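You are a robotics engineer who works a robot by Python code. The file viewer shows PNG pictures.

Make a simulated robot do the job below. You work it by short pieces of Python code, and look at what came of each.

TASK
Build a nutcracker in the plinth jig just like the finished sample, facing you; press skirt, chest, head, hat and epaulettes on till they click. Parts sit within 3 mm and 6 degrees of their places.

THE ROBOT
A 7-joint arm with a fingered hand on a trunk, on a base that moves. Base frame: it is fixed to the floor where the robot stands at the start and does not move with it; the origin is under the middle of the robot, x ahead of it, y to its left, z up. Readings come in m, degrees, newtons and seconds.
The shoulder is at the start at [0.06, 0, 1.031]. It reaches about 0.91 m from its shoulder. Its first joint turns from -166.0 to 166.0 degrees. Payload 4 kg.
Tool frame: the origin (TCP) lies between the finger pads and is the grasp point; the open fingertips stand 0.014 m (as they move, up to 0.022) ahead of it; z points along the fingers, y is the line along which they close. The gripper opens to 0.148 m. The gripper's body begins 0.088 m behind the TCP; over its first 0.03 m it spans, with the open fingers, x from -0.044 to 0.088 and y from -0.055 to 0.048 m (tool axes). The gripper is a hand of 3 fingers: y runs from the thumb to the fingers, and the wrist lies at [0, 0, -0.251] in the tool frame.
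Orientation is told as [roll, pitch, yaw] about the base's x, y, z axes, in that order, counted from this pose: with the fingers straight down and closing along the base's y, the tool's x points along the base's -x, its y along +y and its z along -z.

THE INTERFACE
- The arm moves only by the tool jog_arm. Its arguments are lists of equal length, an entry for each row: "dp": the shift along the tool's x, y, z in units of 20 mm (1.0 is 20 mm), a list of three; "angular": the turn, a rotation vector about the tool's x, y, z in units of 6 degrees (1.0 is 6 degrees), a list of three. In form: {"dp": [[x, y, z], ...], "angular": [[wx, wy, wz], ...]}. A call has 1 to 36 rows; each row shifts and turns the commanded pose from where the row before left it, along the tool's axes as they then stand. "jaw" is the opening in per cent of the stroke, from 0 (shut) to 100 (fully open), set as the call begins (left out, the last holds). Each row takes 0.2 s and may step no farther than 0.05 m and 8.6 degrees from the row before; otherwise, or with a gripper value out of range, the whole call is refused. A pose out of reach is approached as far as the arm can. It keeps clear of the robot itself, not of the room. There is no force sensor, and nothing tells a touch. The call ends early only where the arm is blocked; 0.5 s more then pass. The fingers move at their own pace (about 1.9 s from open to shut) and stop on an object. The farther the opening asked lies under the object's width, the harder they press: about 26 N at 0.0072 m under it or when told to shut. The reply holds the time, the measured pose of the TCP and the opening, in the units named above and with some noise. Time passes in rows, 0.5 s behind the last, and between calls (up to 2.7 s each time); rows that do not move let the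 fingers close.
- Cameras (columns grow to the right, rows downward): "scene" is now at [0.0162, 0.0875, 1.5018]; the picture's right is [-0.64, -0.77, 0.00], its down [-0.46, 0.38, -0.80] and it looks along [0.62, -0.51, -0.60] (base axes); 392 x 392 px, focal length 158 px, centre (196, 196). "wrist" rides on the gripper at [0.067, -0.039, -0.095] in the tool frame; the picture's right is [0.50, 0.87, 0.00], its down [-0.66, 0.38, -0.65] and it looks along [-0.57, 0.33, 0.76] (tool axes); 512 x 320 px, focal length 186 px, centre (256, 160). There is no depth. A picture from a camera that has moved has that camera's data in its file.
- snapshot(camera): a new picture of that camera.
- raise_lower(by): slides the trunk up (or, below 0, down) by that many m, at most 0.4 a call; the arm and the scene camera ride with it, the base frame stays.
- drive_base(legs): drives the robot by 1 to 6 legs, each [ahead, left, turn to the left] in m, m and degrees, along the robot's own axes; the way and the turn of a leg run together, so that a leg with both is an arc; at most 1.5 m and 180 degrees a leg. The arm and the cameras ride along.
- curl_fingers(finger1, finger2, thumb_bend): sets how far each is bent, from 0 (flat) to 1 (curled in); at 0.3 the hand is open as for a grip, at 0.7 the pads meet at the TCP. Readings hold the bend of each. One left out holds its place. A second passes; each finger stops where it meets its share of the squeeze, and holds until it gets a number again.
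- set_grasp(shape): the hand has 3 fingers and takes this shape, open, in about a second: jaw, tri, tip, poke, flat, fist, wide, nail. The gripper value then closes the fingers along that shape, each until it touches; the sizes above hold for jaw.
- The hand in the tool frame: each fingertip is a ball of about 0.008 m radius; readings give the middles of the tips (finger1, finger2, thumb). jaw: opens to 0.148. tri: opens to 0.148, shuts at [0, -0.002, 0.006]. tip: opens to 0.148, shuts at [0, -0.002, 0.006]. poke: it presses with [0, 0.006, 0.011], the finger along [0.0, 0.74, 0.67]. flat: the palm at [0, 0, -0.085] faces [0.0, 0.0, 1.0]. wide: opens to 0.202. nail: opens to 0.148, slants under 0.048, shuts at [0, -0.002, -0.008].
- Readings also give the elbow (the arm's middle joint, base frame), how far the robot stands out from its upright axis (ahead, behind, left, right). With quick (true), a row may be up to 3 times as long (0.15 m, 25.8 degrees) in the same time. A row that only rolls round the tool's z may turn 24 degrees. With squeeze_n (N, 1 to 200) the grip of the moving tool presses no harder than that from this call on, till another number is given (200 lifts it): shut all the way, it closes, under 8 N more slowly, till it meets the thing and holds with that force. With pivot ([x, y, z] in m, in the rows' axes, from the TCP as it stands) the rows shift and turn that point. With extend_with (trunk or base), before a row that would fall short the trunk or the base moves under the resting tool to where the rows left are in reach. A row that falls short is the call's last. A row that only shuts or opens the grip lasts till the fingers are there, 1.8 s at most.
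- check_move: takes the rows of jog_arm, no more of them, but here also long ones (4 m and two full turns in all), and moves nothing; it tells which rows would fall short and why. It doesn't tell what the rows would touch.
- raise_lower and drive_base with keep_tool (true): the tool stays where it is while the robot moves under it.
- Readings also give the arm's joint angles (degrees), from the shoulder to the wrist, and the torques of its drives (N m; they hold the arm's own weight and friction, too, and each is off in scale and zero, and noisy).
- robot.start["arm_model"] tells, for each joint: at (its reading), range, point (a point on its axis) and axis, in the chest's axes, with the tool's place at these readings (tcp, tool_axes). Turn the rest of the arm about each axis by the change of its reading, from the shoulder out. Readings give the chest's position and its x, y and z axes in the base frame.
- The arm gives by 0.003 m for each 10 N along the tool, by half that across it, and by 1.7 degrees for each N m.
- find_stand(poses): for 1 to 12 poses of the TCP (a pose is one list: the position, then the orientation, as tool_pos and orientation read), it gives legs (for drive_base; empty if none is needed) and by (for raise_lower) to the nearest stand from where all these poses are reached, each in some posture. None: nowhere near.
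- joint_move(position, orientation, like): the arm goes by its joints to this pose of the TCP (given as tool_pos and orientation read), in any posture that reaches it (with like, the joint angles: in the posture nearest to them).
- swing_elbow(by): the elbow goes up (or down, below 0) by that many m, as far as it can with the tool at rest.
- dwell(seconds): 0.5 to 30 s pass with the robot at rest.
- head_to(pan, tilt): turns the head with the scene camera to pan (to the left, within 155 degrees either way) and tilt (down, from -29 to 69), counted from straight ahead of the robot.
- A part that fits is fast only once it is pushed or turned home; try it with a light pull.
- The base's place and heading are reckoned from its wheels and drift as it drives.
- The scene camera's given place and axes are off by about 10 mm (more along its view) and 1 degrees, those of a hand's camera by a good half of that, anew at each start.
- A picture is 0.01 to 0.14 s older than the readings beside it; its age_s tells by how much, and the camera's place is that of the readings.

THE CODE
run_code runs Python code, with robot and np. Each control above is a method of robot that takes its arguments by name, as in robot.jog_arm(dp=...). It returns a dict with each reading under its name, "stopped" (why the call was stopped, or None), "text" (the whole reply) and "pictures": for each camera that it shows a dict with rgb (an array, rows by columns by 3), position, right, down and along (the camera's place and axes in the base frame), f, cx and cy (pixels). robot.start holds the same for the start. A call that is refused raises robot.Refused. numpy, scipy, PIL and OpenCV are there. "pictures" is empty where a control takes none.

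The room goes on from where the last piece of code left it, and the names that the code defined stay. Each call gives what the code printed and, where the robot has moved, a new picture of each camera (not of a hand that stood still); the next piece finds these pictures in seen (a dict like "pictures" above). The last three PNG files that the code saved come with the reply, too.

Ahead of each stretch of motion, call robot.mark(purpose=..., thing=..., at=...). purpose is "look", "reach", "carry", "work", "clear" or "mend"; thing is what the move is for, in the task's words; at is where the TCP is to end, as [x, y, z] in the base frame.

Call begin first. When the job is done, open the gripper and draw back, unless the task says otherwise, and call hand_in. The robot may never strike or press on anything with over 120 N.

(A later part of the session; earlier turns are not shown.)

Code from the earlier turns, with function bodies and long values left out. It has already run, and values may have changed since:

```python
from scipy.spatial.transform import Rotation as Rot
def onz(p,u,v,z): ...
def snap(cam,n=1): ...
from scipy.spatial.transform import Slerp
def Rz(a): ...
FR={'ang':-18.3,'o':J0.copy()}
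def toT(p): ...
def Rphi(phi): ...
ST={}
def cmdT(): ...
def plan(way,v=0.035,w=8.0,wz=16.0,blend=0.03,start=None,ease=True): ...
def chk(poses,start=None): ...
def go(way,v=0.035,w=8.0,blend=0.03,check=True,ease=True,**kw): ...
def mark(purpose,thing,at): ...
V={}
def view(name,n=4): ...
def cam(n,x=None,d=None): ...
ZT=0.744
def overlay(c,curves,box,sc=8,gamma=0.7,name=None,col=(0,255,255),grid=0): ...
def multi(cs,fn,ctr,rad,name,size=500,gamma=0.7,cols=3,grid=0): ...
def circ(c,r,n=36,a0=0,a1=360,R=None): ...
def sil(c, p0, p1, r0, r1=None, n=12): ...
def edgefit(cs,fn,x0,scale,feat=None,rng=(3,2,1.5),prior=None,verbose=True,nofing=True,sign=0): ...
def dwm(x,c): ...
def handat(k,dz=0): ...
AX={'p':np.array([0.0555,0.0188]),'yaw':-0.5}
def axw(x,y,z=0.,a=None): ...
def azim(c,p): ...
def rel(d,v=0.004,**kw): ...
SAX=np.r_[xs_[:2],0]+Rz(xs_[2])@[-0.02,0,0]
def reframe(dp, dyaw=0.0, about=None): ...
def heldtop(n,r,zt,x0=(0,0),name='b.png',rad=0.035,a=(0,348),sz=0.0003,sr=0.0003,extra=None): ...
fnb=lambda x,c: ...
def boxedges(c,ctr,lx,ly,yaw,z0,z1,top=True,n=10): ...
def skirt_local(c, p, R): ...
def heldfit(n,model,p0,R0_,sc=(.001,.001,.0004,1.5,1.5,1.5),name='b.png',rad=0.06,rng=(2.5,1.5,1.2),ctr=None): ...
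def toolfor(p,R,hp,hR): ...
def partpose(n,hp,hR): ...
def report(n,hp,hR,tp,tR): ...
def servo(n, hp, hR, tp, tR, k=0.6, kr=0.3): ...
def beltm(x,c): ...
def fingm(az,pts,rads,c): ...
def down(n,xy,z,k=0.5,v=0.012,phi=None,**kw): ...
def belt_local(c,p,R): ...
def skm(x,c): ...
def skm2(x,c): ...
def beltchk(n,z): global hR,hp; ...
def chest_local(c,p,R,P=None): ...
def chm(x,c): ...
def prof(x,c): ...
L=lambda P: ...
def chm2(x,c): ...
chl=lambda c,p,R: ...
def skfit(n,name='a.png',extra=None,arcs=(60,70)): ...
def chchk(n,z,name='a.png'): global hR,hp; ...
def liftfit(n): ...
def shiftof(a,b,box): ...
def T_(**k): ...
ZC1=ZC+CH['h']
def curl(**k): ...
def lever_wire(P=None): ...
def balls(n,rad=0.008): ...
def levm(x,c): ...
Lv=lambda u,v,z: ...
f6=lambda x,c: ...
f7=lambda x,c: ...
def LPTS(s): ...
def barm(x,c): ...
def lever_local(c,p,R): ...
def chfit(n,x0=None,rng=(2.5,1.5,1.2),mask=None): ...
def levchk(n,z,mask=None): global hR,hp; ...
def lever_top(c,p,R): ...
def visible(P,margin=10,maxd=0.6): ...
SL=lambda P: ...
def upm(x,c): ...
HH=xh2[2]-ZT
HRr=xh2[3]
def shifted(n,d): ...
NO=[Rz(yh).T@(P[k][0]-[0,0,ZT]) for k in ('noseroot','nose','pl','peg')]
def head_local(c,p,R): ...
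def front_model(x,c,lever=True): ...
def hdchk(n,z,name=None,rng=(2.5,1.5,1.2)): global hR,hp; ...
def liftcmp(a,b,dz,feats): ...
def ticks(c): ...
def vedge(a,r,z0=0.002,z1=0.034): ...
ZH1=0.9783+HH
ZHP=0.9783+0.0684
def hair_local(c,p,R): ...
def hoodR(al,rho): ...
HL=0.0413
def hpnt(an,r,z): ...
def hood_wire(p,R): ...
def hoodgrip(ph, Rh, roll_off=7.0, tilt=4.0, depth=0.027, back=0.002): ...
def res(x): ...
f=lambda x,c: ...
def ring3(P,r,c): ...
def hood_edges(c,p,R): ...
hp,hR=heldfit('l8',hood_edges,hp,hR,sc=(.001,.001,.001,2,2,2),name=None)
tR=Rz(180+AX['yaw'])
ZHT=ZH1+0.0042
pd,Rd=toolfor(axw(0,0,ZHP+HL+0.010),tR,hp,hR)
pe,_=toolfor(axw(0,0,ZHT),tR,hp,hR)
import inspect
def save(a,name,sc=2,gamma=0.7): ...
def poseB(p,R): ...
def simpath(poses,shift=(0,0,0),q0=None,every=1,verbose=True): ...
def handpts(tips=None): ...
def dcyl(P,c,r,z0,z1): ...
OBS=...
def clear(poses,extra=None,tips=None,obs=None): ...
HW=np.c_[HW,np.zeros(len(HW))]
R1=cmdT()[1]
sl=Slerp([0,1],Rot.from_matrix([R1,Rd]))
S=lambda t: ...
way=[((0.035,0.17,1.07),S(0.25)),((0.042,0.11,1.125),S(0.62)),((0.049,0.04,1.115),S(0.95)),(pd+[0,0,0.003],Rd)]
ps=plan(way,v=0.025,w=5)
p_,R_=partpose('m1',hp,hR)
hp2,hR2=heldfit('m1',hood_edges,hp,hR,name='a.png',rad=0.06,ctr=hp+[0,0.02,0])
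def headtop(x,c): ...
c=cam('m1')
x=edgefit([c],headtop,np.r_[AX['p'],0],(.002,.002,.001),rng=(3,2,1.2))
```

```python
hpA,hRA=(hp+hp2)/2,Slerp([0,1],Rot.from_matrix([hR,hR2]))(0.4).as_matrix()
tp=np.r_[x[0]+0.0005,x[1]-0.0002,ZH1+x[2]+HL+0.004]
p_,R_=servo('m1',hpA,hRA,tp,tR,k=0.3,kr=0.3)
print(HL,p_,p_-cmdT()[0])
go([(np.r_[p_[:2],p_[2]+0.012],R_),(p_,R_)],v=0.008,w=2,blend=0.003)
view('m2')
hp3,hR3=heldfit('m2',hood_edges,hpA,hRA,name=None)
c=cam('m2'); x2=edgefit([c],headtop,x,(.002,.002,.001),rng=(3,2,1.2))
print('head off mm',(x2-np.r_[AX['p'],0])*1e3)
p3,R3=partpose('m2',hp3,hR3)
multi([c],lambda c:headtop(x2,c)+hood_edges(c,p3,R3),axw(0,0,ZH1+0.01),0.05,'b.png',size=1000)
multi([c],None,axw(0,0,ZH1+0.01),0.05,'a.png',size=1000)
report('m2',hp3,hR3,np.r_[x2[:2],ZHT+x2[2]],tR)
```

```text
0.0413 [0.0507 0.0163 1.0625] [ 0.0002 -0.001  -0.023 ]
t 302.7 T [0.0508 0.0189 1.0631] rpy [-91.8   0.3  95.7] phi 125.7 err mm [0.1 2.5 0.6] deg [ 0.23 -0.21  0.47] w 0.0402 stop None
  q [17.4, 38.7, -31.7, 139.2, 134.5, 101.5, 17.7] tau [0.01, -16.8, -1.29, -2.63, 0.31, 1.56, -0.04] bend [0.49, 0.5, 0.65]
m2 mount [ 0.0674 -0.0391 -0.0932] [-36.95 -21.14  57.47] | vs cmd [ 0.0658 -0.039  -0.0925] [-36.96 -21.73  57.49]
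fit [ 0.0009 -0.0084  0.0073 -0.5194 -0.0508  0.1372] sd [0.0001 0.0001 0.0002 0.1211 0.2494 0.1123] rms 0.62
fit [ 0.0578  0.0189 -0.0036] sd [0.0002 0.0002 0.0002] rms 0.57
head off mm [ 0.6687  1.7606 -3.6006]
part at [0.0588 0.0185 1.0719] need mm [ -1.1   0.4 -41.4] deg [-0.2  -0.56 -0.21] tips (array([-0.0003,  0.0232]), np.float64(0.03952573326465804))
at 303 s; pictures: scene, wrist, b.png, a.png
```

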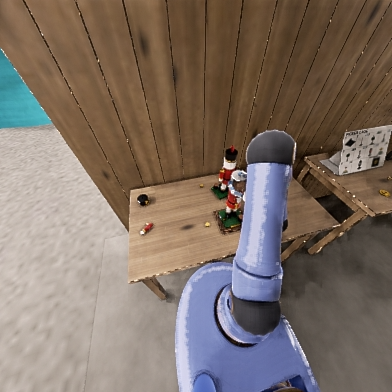

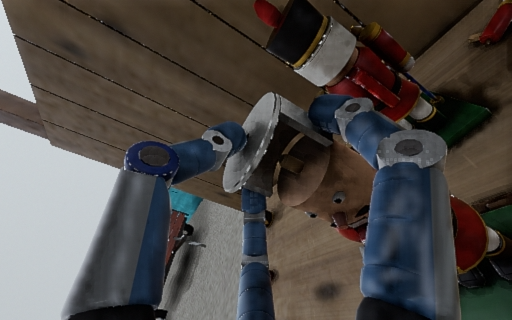

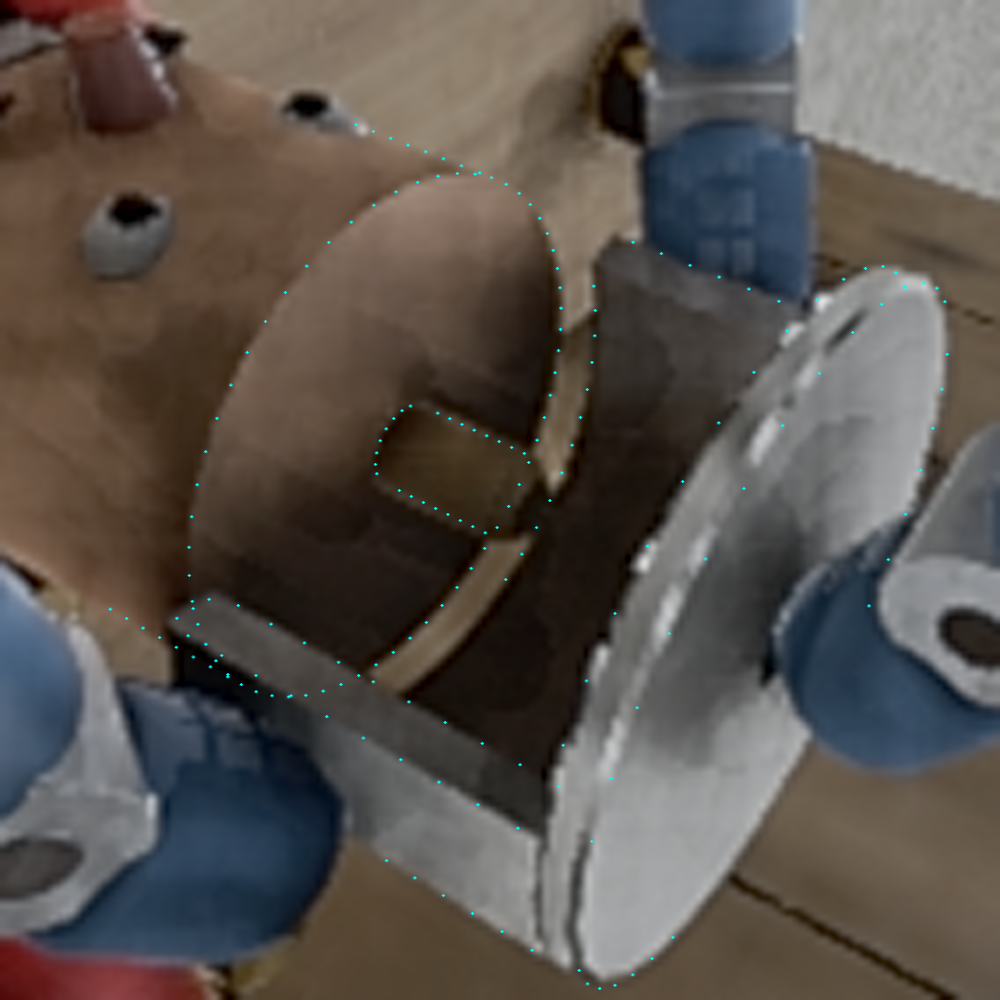

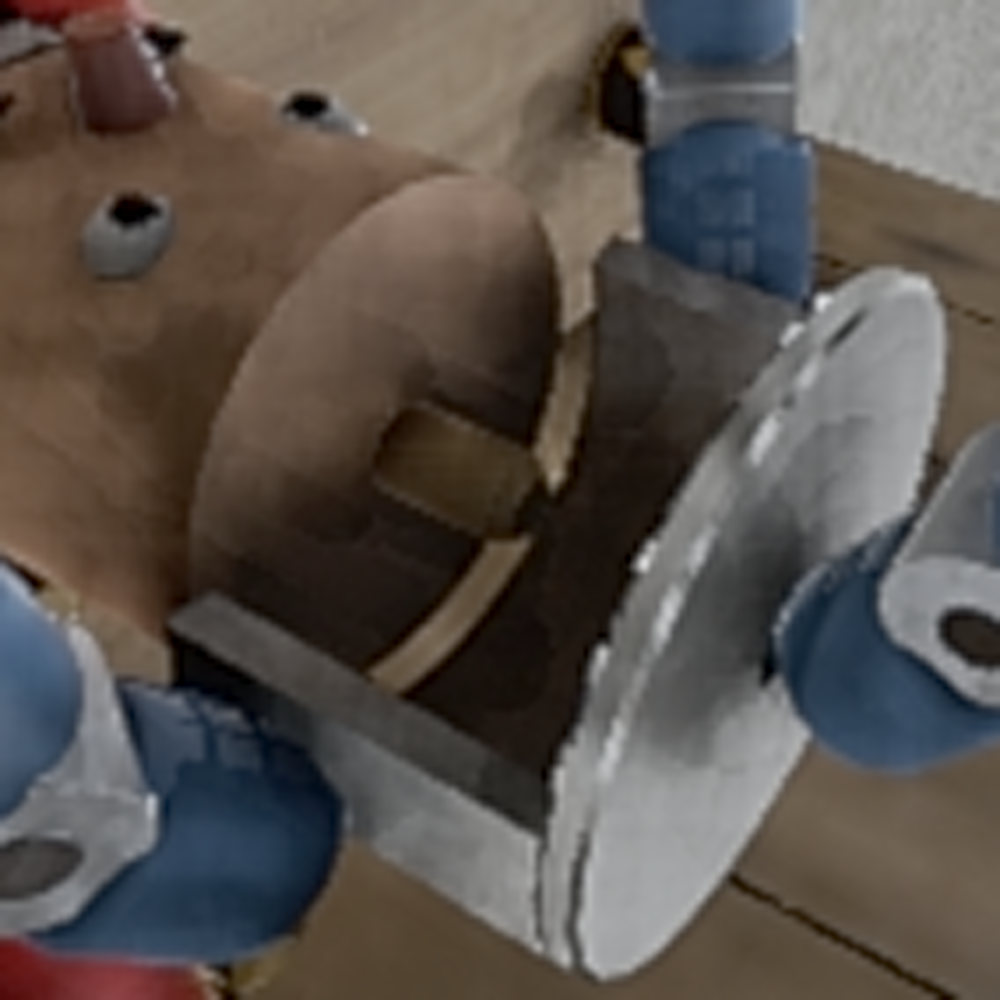

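```python
def hoodchk(n,x0,pic=True):
    h,hr=heldfit(n,hood_edges,hpA,hRA,name=None)
    c=cam(n)
    def m(x,c):
        p=np.r_[x[:2],ZH1+x[2]]; a=azim(c,p)
        return [circ(p,HRr,30,100,245),circ(p,0.0045,8,a-60,a+60)]+sil(c,p+[0,0,0.002],p+[0,0,0.010],0.0045,n=8)+[q for q in sil(c,p-[0,0,0.002],p-[0,0,0.018],HRr,n=8) if q[0,1]>p[1]]
    xx=edgefit([c],m,x0,(.001,.001,.001),rng=(3,2,1.2))
    print('head off mm',(xx-np.r_[AX['p'],0])*1e3,'hand',np.round((h-hp3)*1e3,2),np.round(np.degrees(Rot.from_matrix(hr@hR3.T).as_rotvec()),2))
    p3,R3=partpose(n,h,hr)
    if pic: multi([c],lambda c:m(xx,c)+hood_edges(c,p3,R3),axw(0,0,ZH1),0.055,'b.png',size=1000)
    report(n,h,hr,np.r_[xx[:2],ZHT+xx[2]],tR); return xx,h,hr
rel([-0.0002,0.0001,-0.012],v=0.002)
view('m3'); x3,_,_=hoodchk('m3',x2)
```

```text
t 304.5 T [0.0513 0.0202 1.0523] rpy [-91.8   0.3  95.6] phi 125.6 err mm [0.8 3.8 1.8] deg [ 0.23 -0.21  0.37] w 0.0399 stop None
  q [20.3, 40.2, -28.2, 138.9, 134.4, 101.8, 15.2] tau [-0.24, -16.64, -0.79, -2.13, 0.03, 1.67, -0.03] bend [0.5, 0.5, 0.65]
m3 mount [ 0.0657 -0.0396 -0.0941] [-37.   -21.24  57.43] | vs cmd [ 0.0628 -0.0408 -0.0926] [-36.96 -21.75  57.48]
fit [ 0.0006 -0.0087  0.0075 -0.3594 -0.382  -1.09  ] sd [0.0001 0.0001 0.0002 0.1544 0.2439 0.136 ] rms 0.58
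fit [ 0.0578  0.02   -0.0026] sd [0.0003 0.0003 0.0002] rms 0.66
head off mm [ 0.6728  2.9151 -2.6209] hand [-0.36 -0.32  0.22] [ 0.16 -0.34 -1.23]
part at [0.059  0.021  1.0617] need mm [ -1.2  -1.  -30.2] deg [ 1.02 -0.28 -0.47] tips (array([0.0006, 0.0245]), np.float64(0.04080340712764646))
at 304 s; pictures: scene, wrist, b.png
```

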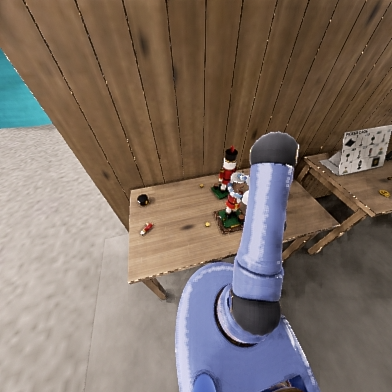

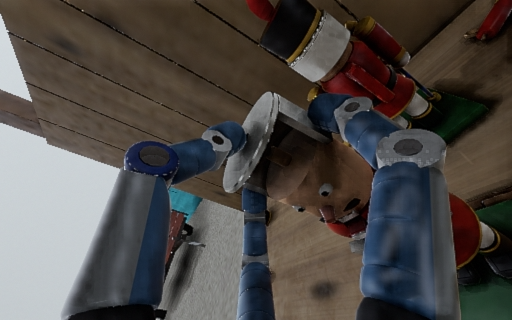

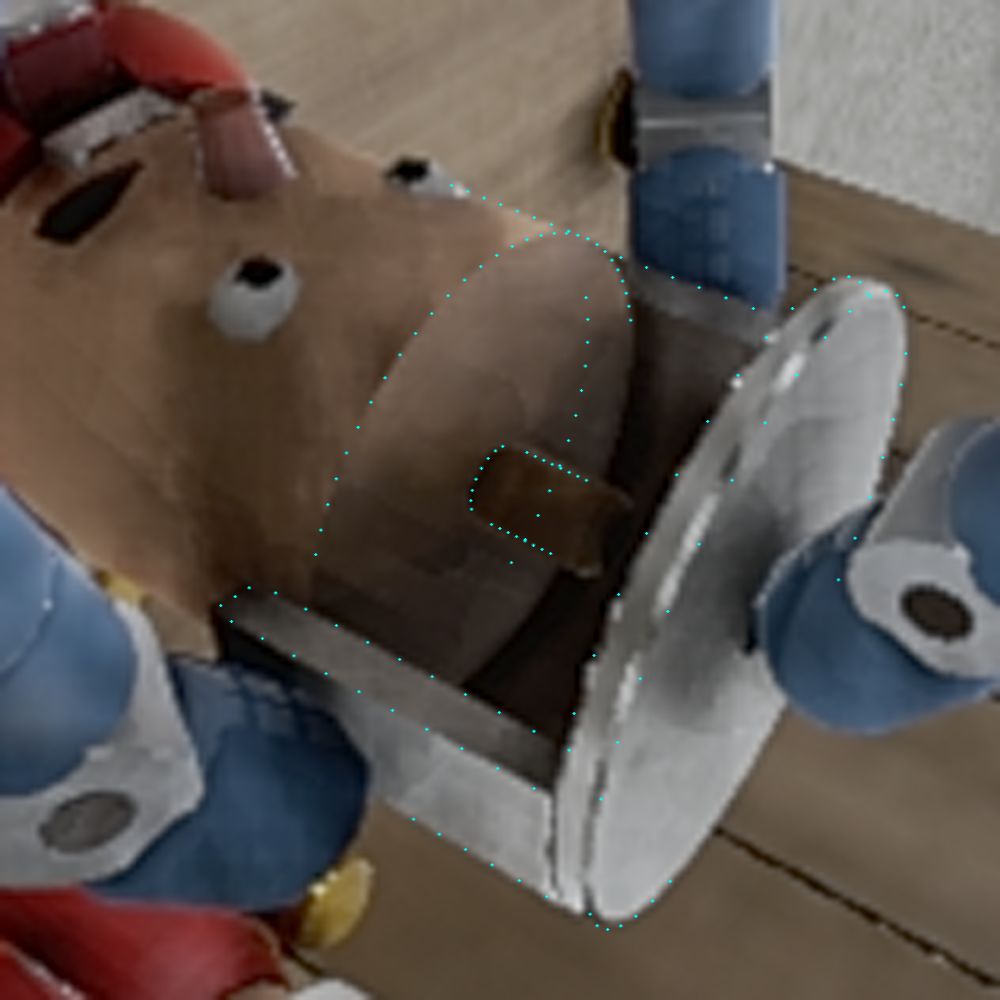

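```python
c0=cmdT()[0]
go([(c0+[-0.0006,-0.0016,-0.002],None),(c0+[-0.0007,-0.0018,-0.011],None)],v=0.002,blend=0.0005)
view('m4'); x4,_,_=hoodchk('m4',x3)
```

```text
t 306.2 T [0.0511 0.0182 1.0409] rpy [-91.8   0.3  95.7] phi 125.7 err mm [1.3 3.6 1.4] deg [ 0.23 -0.21  0.47] w 0.0399 stop None
  q [24.4, 41.5, -23.9, 138.1, 133.5, 101.3, 12.6] tau [-0.09, -17.53, -1.05, -2.27, 0.27, 1.69, -0.06] bend [0.5, 0.5, 0.65]
m4 mount [ 0.0671 -0.0398 -0.094 ] [-36.92 -21.16  57.57] | vs cmd [ 0.0646 -0.0405 -0.0919] [-36.92 -21.75  57.59]
fit [ 0.0008 -0.0086  0.007  -0.69   -0.6244 -0.3053] sd [0.0001 0.0001 0.0002 0.1711 0.2528 0.1498] rms 0.7
fit [ 0.0579  0.0191 -0.0022] sd [0.0003 0.0003 0.0002] rms 0.55
head off mm [ 0.7776  2.0032 -2.1491] hand [-0.2  -0.25 -0.31] [-0.17 -0.58 -0.44]
part at [0.0584 0.0181 1.0503] need mm [ -0.6   1.  -18.4] deg [ 0.22 -0.69 -0.76] tips (array([0.   , 0.024]), np.float64(0.04030367509699239))
at 306 s; pictures: scene, wrist, b.png
```

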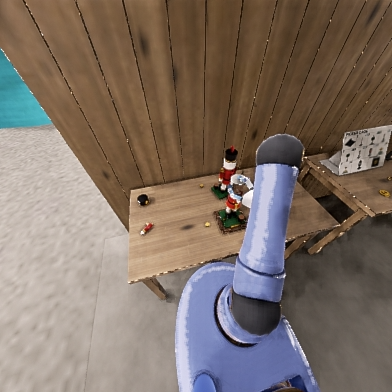

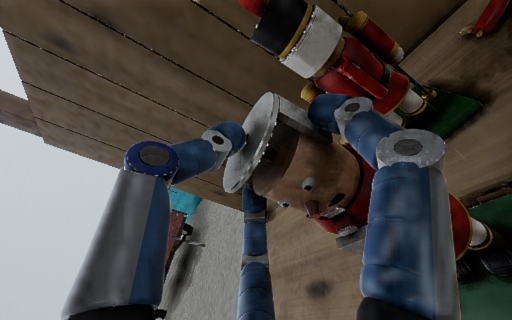

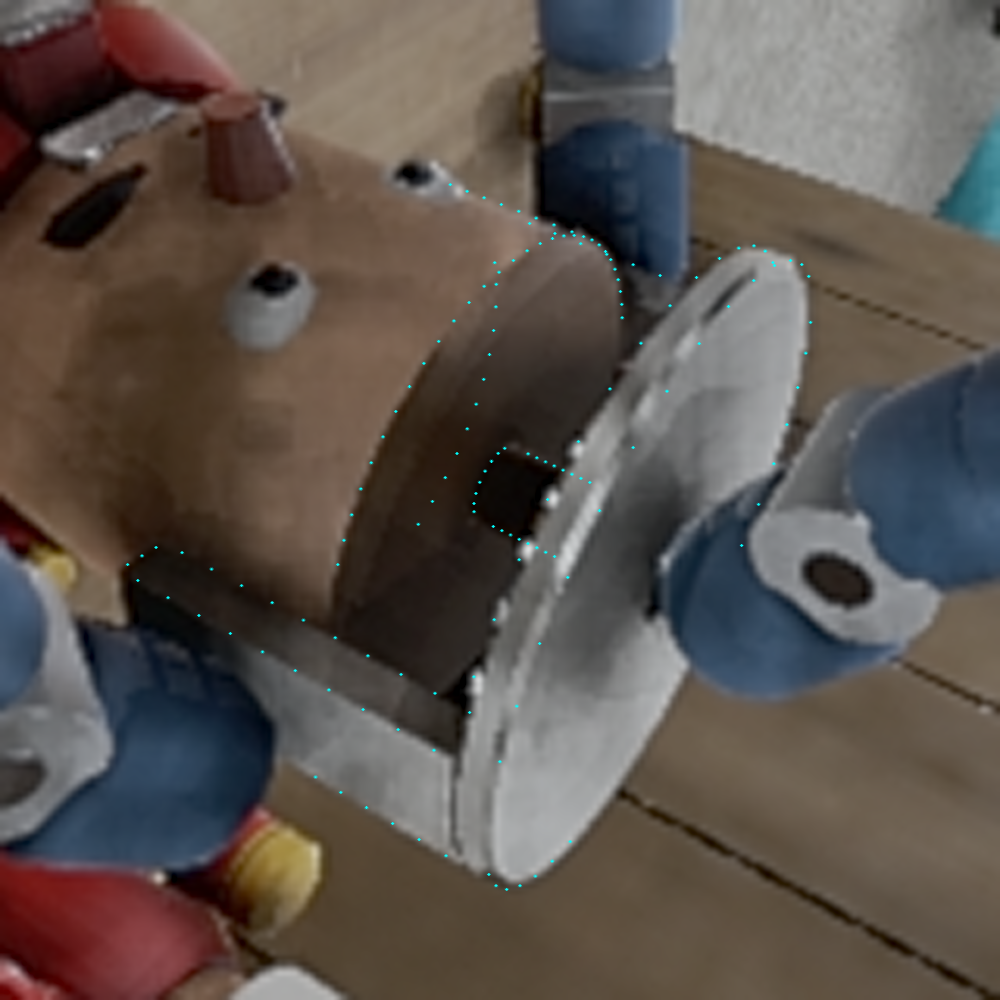

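```python
rel([-0.0005,0.0006,-0.003],v=0.002)
curl(thumb_bend=0.55)
view('m5'); x5,_,_=hoodchk('m5',x4)
```

```text
t 307.4 T [0.0491 0.0192 1.0383] rpy [-91.8   0.3  95.6] phi 125.6 err mm [-0.2  3.9  1.8] deg [ 0.23 -0.21  0.37] w 0.04 stop None
  q [24.5, 42.0, -23.7, 138.2, 133.6, 101.7, 12.1] tau [-0.1, -17.2, -0.97, -1.79, 0.02, 1.67, -0.05] bend [0.5, 0.5, 0.65]
t 308.4 T [0.049  0.0192 1.0382] rpy [-91.8   0.3  95.6] phi 125.6 err mm [-0.3  4.   1.7] deg [ 0.23 -0.21  0.37] w 0.0539 stop None
  q [24.5, 42.0, -23.7, 138.2, 133.6, 101.7, 12.1] tau [-0.33, -17.78, -0.8, -1.88, 0.08, 1.63, -0.04] bend [0.49, 0.5, 0.55]
  tips [[0.0402, 0.0208, 0.0069], [-0.0401, 0.0202, 0.0068], [-0.0003, -0.0339, 0.0065]] R [45.3 44.9 33.9]
m5 mount [ 0.0661 -0.039  -0.0924] [-37.05 -21.22  57.5 ] | vs cmd [ 0.0628 -0.0401 -0.092 ] [-37.   -21.72  57.54]
fit [ 0.0009 -0.0083  0.0072 -0.3072 -0.5742 -0.1826] sd [0.0001 0.0001 0.0002 0.1343 0.2091 0.1283] rms 0.45
fit [ 0.0569  0.0192 -0.0023] sd [0.0003 0.0004 0.0002] rms 0.45
head off mm [-0.1932  2.0628 -2.2614] hand [ 0.01  0.08 -0.07] [ 0.21 -0.52 -0.32]
part at [0.0573 0.0196 1.0468] need mm [ -0.4  -0.4 -15. ] deg [ 0.09 -0.35 -0.68] tips (array([0.0001, 0.0081]), np.float64(0.04201781968385291))
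at 308 s; pictures: scene, wrist, b.png
```

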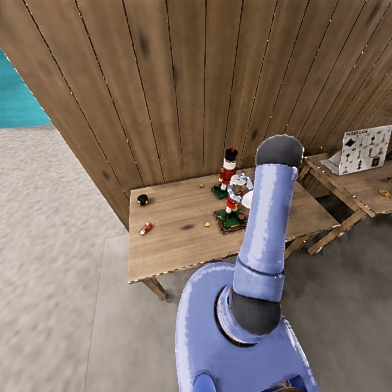

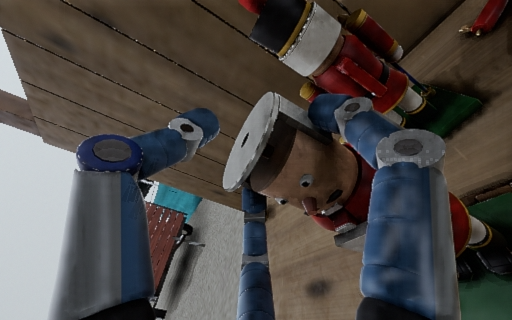

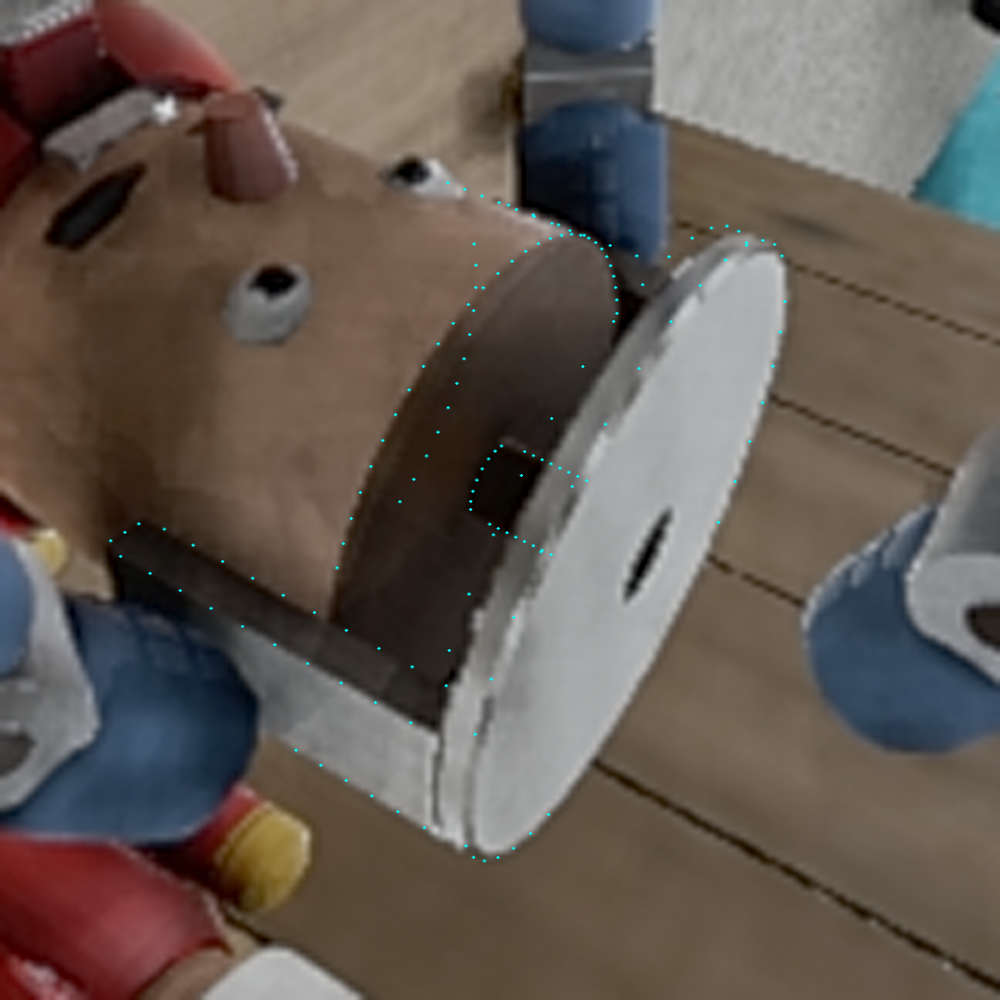

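```python
c0=cmdT()[0]
go([(c0+[-0.0002,-0.0005,-0.003],None),(c0+[-0.0002,-0.0005,-0.0145],None)],v=0.0025,blend=0.0005)
view('m6')
h,hr=heldfit('m6',hood_edges,hp3,hR3,name=None)
print('hand',np.round((h-hp3)*1e3,2),np.round(np.degrees(Rot.from_matrix(hr@hR3.T).as_rotvec()),2))
c=cam('m6'); p3,R3=partpose('m6',h,hr)
multi([c],lambda c:[circ(np.r_[x5[:2],ZHP+x5[2]],0.0031,12),circ(np.r_[x5[:2],ZH1+x5[2]],HRr,30,100,245)],axw(0,0,ZH1-0.01),0.06,'b.png',size=1000)
report('m6',h,hr,np.r_[x5[:2],ZHT+x5[2]],tR)
```

```text
t 310.3 T [0.0492 0.0178 1.023 ] rpy [-91.8   0.3  95.7] phi 125.7 err mm [0.2 3.1 1. ] deg [ 0.23 -0.21  0.47] w 0.0539 stop None
  q [28.3, 44.3, -19.6, 137.2, 132.9, 101.7, 9.1] tau [-0.13, -18.15, -0.93, -1.94, 0.12, 1.66, -0.02] bend [0.49, 0.5, 0.55]
m6 mount [ 0.0668 -0.0386 -0.0936] [-37.01 -21.2   57.64] | vs cmd [ 0.0646 -0.039  -0.0927] [-37.01 -21.79  57.66]
fit [ 0.0009 -0.0088  0.0074 -0.1694 -0.2228 -0.0975] sd [0.0001 0.0001 0.0002 0.1417 0.2543 0.1393] rms 0.59
hand [-0.   -0.36  0.13] [-0.17 -0.22 -0.1 ]
part at [0.0572 0.0178 1.0319] need mm [-0.3  1.4 -0.1] deg [-0.16 -0.76 -0.45] tips (array([0.0007, 0.0077]), np.float64(0.04263377195669678))
at 310 s; pictures: scene, wrist, b.png
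```

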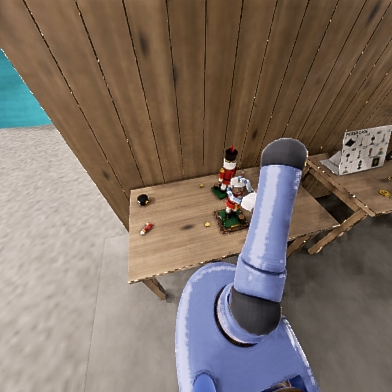

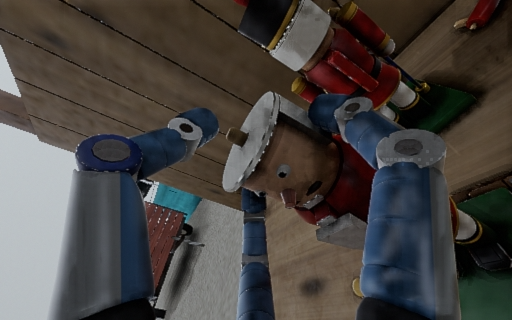

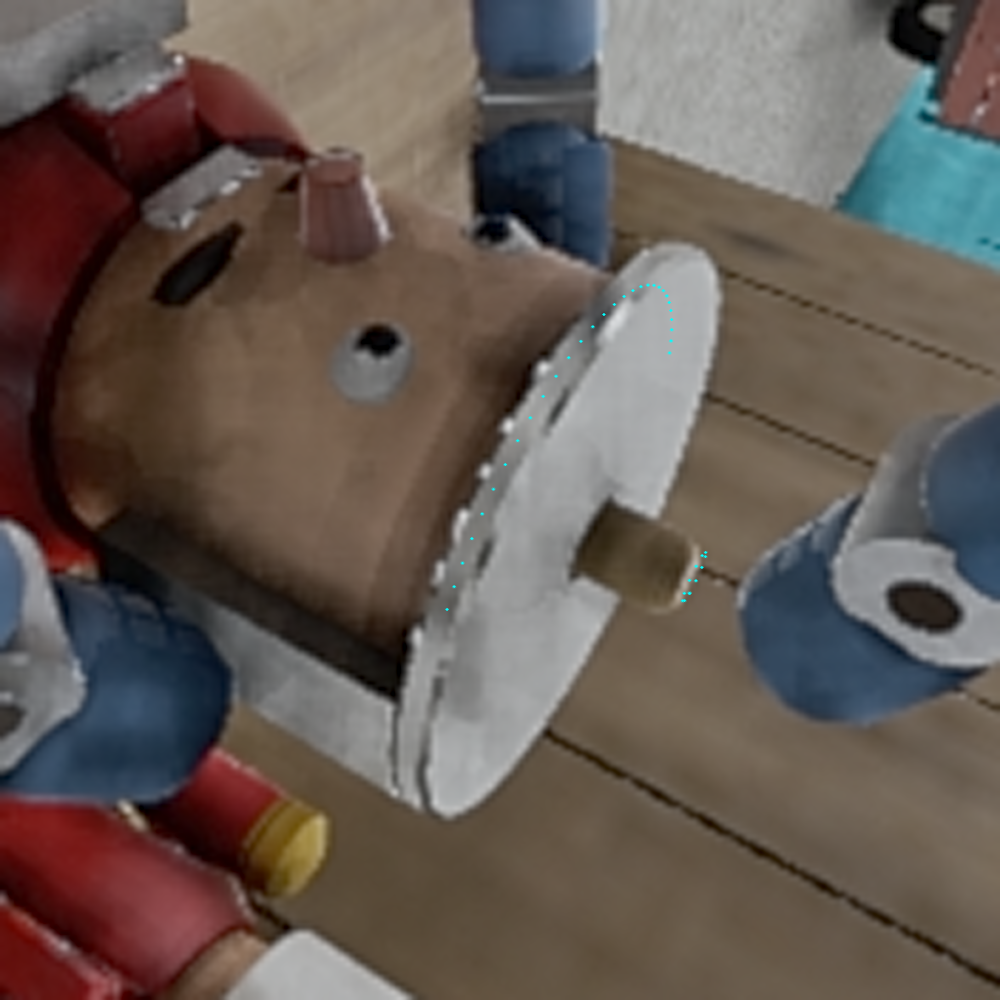

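```python
mark('clear','hair',cmdT()[0]+[-0.06,0,0.05])
curl(finger1=0.41,finger2=0.41,thumb_bend=0.45)
view('m7')
c=cam('m7'); multi([c],None,axw(0,0,ZH1-0.01),0.06,'b.png',size=800)
L_=[(n,np.round(cam(n)['position'],2).tolist(),int(np.degrees(np.arctan2(*cam(n)['along'][1::-1]))),np.round(toT(np.array(V[n]['r']['chest position'])),2).tolist()) for n in V]
print([l for l in L_ if abs(l[2])>115])
```

```text
t 311.5 T [0.0492 0.0178 1.0231] rpy [-91.8   0.3  95.6] phi 125.6 err mm [0.2 3.1 1.1] deg [ 0.23 -0.21  0.37] w 0.0857 stop None
  q [28.3, 44.3, -19.6, 137.3, 132.9, 101.6, 9.1] tau [-0.14, -18.35, -0.82, -1.8, 0.16, 1.59, -0.05] bend [0.41, 0.41, 0.44]
  tips [[0.0542, 0.0315, 0.006], [-0.0538, 0.0297, 0.0056], [-0.0004, -0.0535, 0.0055]] R [62.7 61.5 53.5]
m7 mount [ 0.067  -0.0386 -0.0935] [-37.07 -21.27  57.62] | vs cmd [ 0.0646 -0.0391 -0.0927] [-37.02 -21.78  57.66]
[('a3', [-0.02, -0.18, 1.04], -160, [-0.39, 0.2, 1.11]), ('a4', [0.0, -0.17, 0.95], -151, [-0.39, 0.2, 1.11]), ('a5', [0.0, -0.17, 0.99], -151, [-0.39, 0.2, 1.11]), ('g3', [-0.03, 0.35, 0.9], -127, [-0.32, -0.06, 1.11]), ('g4', [-0.03, 0.35, 0.86], -127, [-0.32, -0.06, 1.11]), ('k1', [0.34, 0.29, 0.94], -129, [-0.32, 0.21, 1.11]), ('k2', [0.34, 0.29, 0.87], -129, [-0.32, 0.21, 1.11])]
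at 312 s; pictures: scene, wrist, b.png
```

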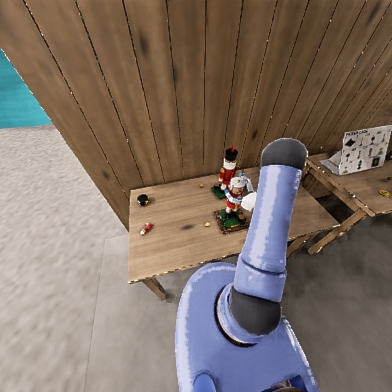

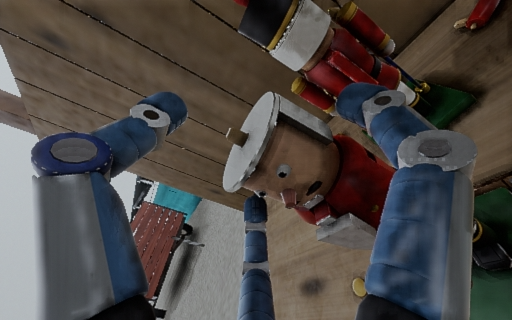

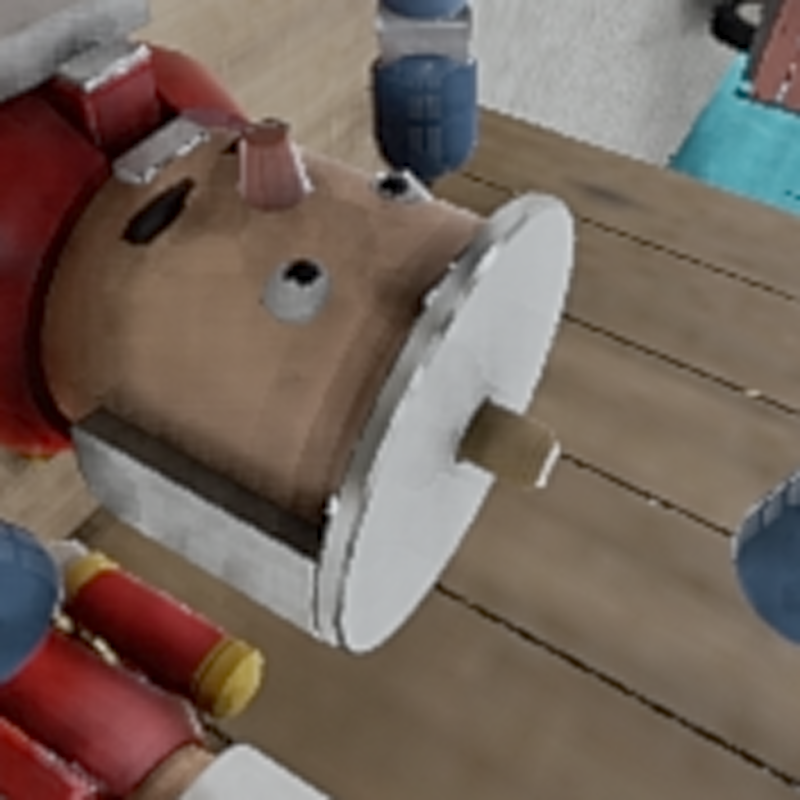

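```python
h,hr=heldfit('m7',hood_edges,hp3,hR3,name=None); p3,R3=partpose('m7',h,hr)
print('hair',p3,np.degrees(Rot.from_matrix(R3@Rz(180).T).as_rotvec()))
c=cam('m7'); print(NO,HH)
def nosem(x,c):
    R=Rz(180+x[0]); p=np.r_[p3[:2],p3[2]-0.0042-HH+x[1]]; B=NO[1]*[1,0,1]
    t=np.radians(np.arange(0,360,30)); return [np.array([B+[0,0.003*np.cos(a),0.003*np.sin(a)] for a in t])@R.T+p]
multi([c],lambda c:nosem([0.7,0],c)+hood_edges(c,p3,R3),axw(0,0,ZH1-0.01),0.06,'b.png',size=900)
ims=[V[n]['rgb'] for n in ('a3','a5','g3','k1')]
save(np.vstack([np.hstack(ims[:2]),np.hstack(ims[2:])]),'a.png',1.3)
s=snap('scene',3); SC0=s; save(s['rgb'][160:340,100:340],'c.png',5)
```

```text
fit [ 0.0009 -0.0087  0.0072 -0.2356 -0.6075 -0.2413] sd [0.0001 0.0001 0.0002 0.1578 0.2215 0.1358] rms 0.62
hair [0.057  0.0178 1.0319] [0.0035 0.819  1.4766]
[array([ 0.0291, -0.    ,  0.0273]), array([ 0.0365, -0.    ,  0.0185]), array([ 0.0287, -0.0109,  0.036 ]), array([0.0001, 0.0001, 0.0684])] 0.05155425964752569
at 312 s; pictures: b.png, a.png, c.png
```

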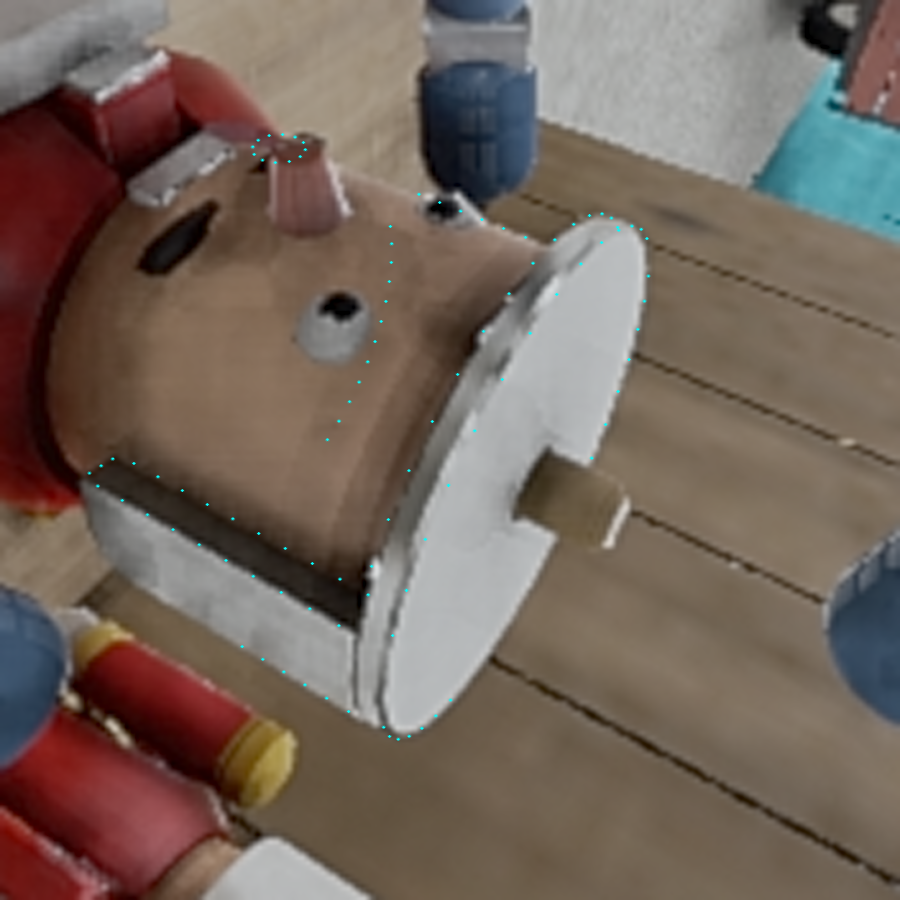

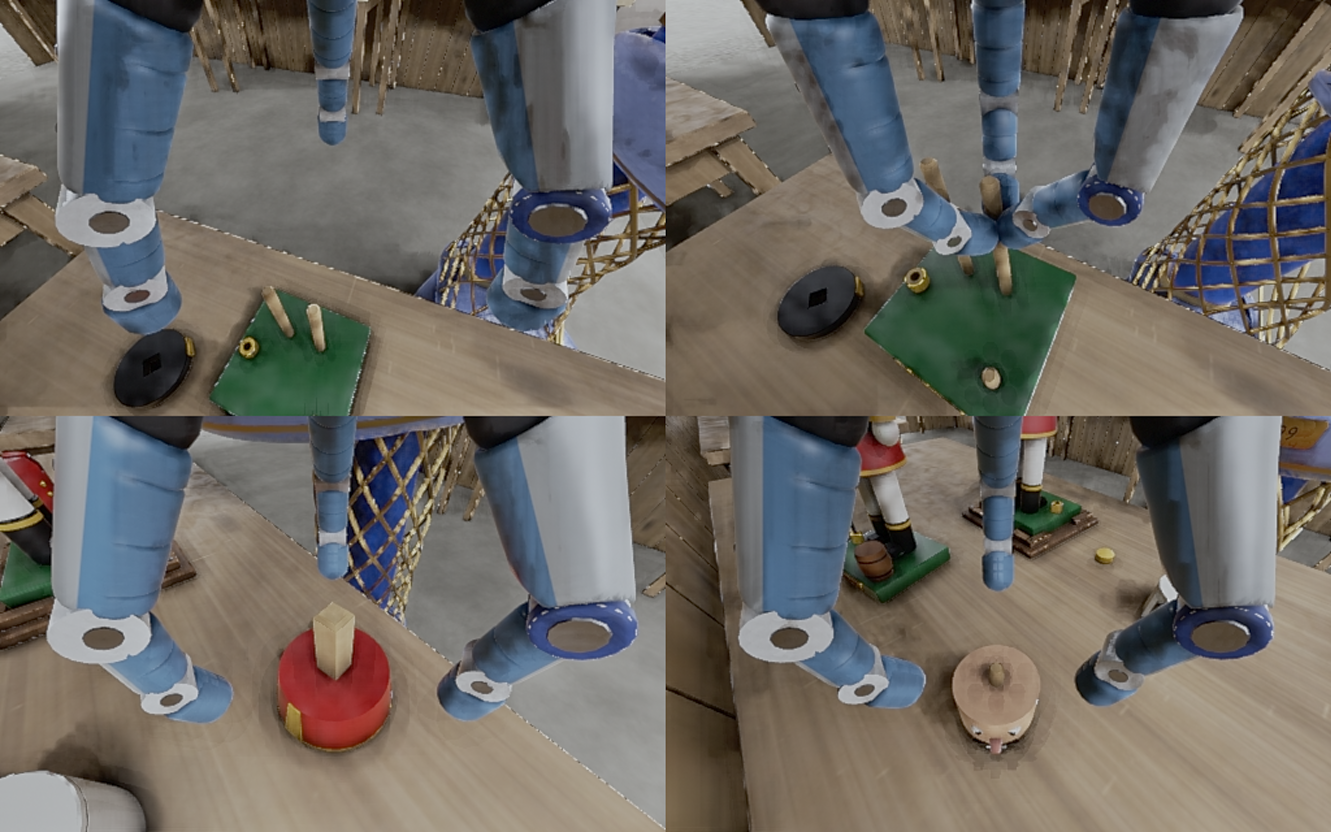

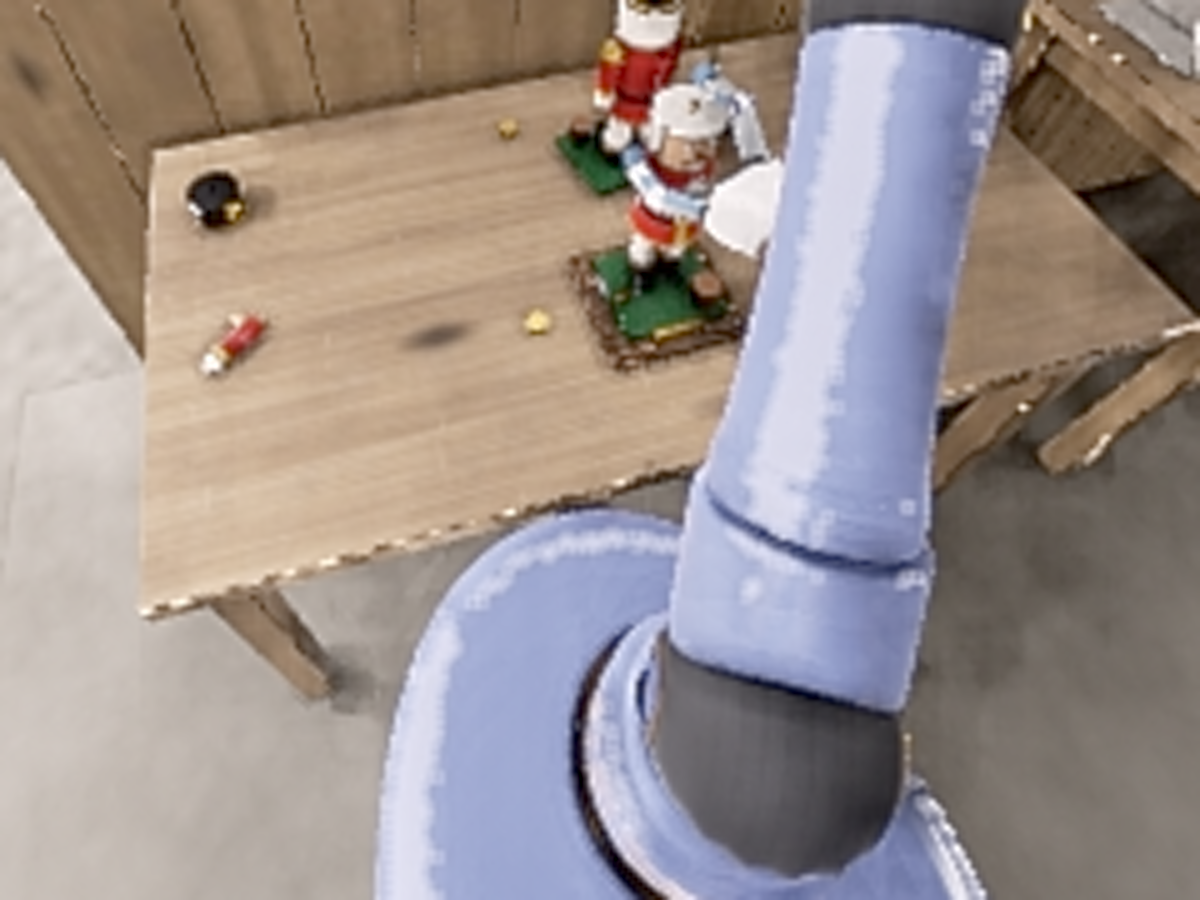

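```python
def scT(s):
    Q=Rz(-FR['ang']); c=dict(s); c['position']=toT(s['position'])
    for k in('right','down','along'): c[k]=Q@s[k]
    return c
c=scT(SC0)
px=lambda u,v:(100+u/5,160+v/5)
for nm,(u,v),z in [('corner FL',(142,612),ZT),('edge',(690,463),ZT),('corner BL',(153,150),ZT),('leg foot R',(330,690),0),('leg foot L',(308,697),0),('hat top',(215,186),0.795),('fig',(694,105),ZHP)]:
    print(nm,onz(c,px(u,v),z))
c=cam('m0'); print('edge m0',onz(c,(380,60),ZT),onz(c,(383,300),ZT))
c=cam('g3'); ch=toT(np.array(V['g3']['r']['chest position']))
overlay(c,[circ([ch[0],ch[1],z],r,60) for z,r in((0.74,0.10),(0.74,0.13),(0.74,0.16))],(200,0,400,200),4,name='a.png')
c=cam('a5'); ch=toT(np.array(V['a5']['r']['chest position']))
overlay(c,[circ([ch[0],ch[1],z],r,60) for z,r in((0.74,0.10),(0.74,0.13),(0.74,0.16))],(312,20,512,280),4,name='b.png');
```

```text
Traceback (most recent call last):
  File "code181", line 9, in <module>
    print(nm,onz(c,px(u,v),z))
             ~~~^^^^^^^^^^^^^
TypeError: onz() missing 1 required positional argument: 'z'
at 312 s; pictures: none, as the robot has not moved
```

```python
c=scT(SC0)
for nm,(u,v),z in [('corner FL',(142,612),ZT),('edge',(690,463),ZT),('corner BL',(153,150),ZT),('leg foot R',(330,690),0),('leg foot L',(308,697),0),('hat top',(215,186),0.795),('fig',(694,105),ZHP)]:
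    print(nm,onz(c,*px(u,v),z))
c=cam('m0'); print('edge m0',onz(c,380,60,ZT),onz(c,383,300,ZT))
c=cam('g3'); ch=toT(np.array(V['g3']['r']['chest position']))
overlay(c,[circ([ch[0],ch[1],z],r,60) for z,r in((0.74,0.10),(0.74,0.13),(0.74,0.16))],(200,0,400,200),4,name='a.png')
c=cam('a5'); ch=toT(np.array(V['a5']['r']['chest position']))
overlay(c,[circ([ch[0],ch[1],z],r,60) for z,r in((0.74,0.10),(0.74,0.13),(0.74,0.16))],(312,20,512,280),4,name='b.png');
```

```text
corner FL [-0.1633  0.5938  0.7423]
edge [-0.1653  0.0352  0.7423]
corner BL [0.4614 0.5896 0.7423]
leg foot R [-0.1251  0.5168  0.    ]
leg foot L [-0.1255  0.5539  0.    ]
hat top [0.3153 0.4947 0.795 ]
fig [ 0.0582 -0.0081  1.0467]
edge m0 [-0.1913 -0.4158  0.7423] [-0.1552  0.2231  0.7423]
at 312 s; pictures: a.png, b.png
```

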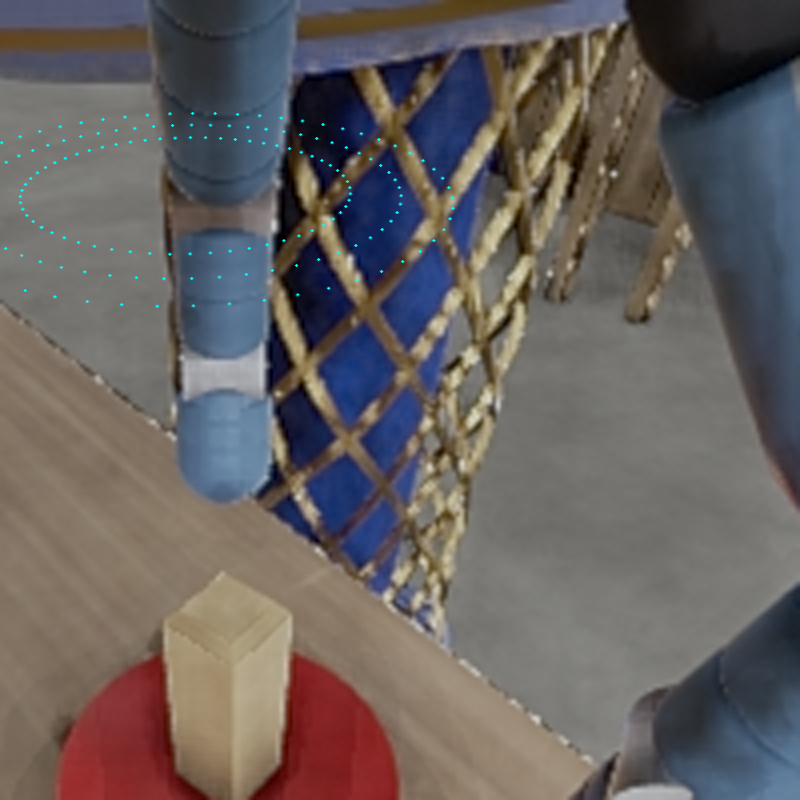

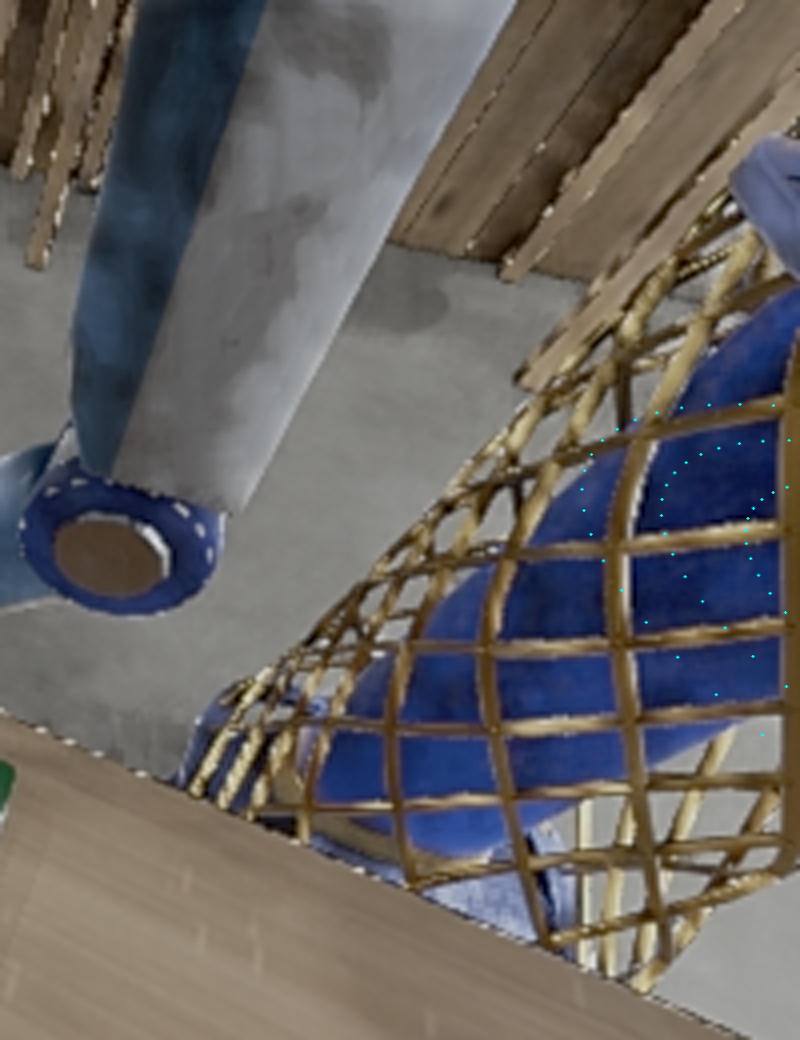

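```python
OBS['head']=(AX['p'],0.034,0.97,1.035)
R1=cmdT()[1]; c0=cmdT()[0]; R2=Rphi(24); sl=Slerp([0,1],Rot.from_matrix([R1,R2])); S=lambda t:sl(t).as_matrix()
way=[(c0+[-0.006,0,0.06],R1),((0.05,0.04,1.125),S(0.15)),((0.07,0.16,1.10),S(0.55)),((0.10,0.36,1.0),S(0.9)),((0.11,0.49,0.925),R2)]
ps=plan(way,v=0.035,w=8); print(len(ps),chk(ps)); clear(ps); simpath(ps,every=3);
```

```text
23 would fall short: row 5, 6, 7, 8, 9, 10, 11, 12, 13, 14, 15, 16, 17, 18, 21, 22, 23 (row 5: joint 4 at its end (1 is at the shoulder); short by 0.017 m and 8.0 degrees; another posture of the arm reaches the last pose; with extend_with the robot looks for a place from which the rows are in reach)
   body (0.0277, 0, [-0.054, 0.03, 0.006])
   head (0.0092, 0, [-0.054, 0.03, 0.006])
   peg (0.0221, 5, [0.054, 0.032, 0.006])
   beard (0.0328, 0, [-0.052, 0.029, -0.053])
   handle (0.0477, 0, [0.054, 0.032, 0.006])
   sample (0.1169, 0, [0.054, 0.032, 0.006])
   sample top (0.1454, 0, [0.054, 0.032, 0.006])
0 [0.047 0.015 1.041] [ 26  41 -23 138 132 101  12] e 0.0 elbow [-0.183  0.087  1.344] wrist [-0.202 -0.008  1.034]
3 [0.048 0.034 1.113] [ 18  14 -22 147 140  71  25] e 0.0006 elbow [-0.294  0.16   1.431] wrist [-0.2    0.046  1.141]
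6 [0.057 0.084 1.116] [ 95 -11  75 147 164  35  40] e 0.0008 elbow [-0.358  0.259  1.445] wrist [-0.168  0.142  1.208]
9 [0.067 0.14  1.104] [ 85 -20  78 135 164   0  70] e 0.0 elbow [-0.371  0.317  1.432] wrist [-0.113  0.22   1.26 ]
12 [0.079 0.218 1.071] [109 -17 114 119 164 -28  91] e 0.0 elbow [-0.33   0.304  1.43 ] wrist [-0.044  0.294  1.276]
15 [0.092 0.31  1.025] [130 -23 147 107 164 -40 113] e 0.0271 elbow [-0.28   0.318  1.411] wrist [-0.003  0.378  1.25 ]
18 [0.103 0.401 0.977] [121 -32 147 105 164 -35 134] e 0.0804 elbow [-0.276  0.372  1.383] wrist [-0.021  0.455  1.2  ]
21 [0.109 0.481 0.93 ] [115 -40 147 103 164 -26 150] e 0.1132 elbow [-0.278  0.419  1.35 ] wrist [-0.041  0.512  1.147]
22 [0.11  0.49  0.925] [114 -41 147 102 164 -25 152] e 0.1167 elbow [-0.279  0.424  1.345] wrist [-0.043  0.517  1.141]
at 312 s; pictures: scene, wrist
```

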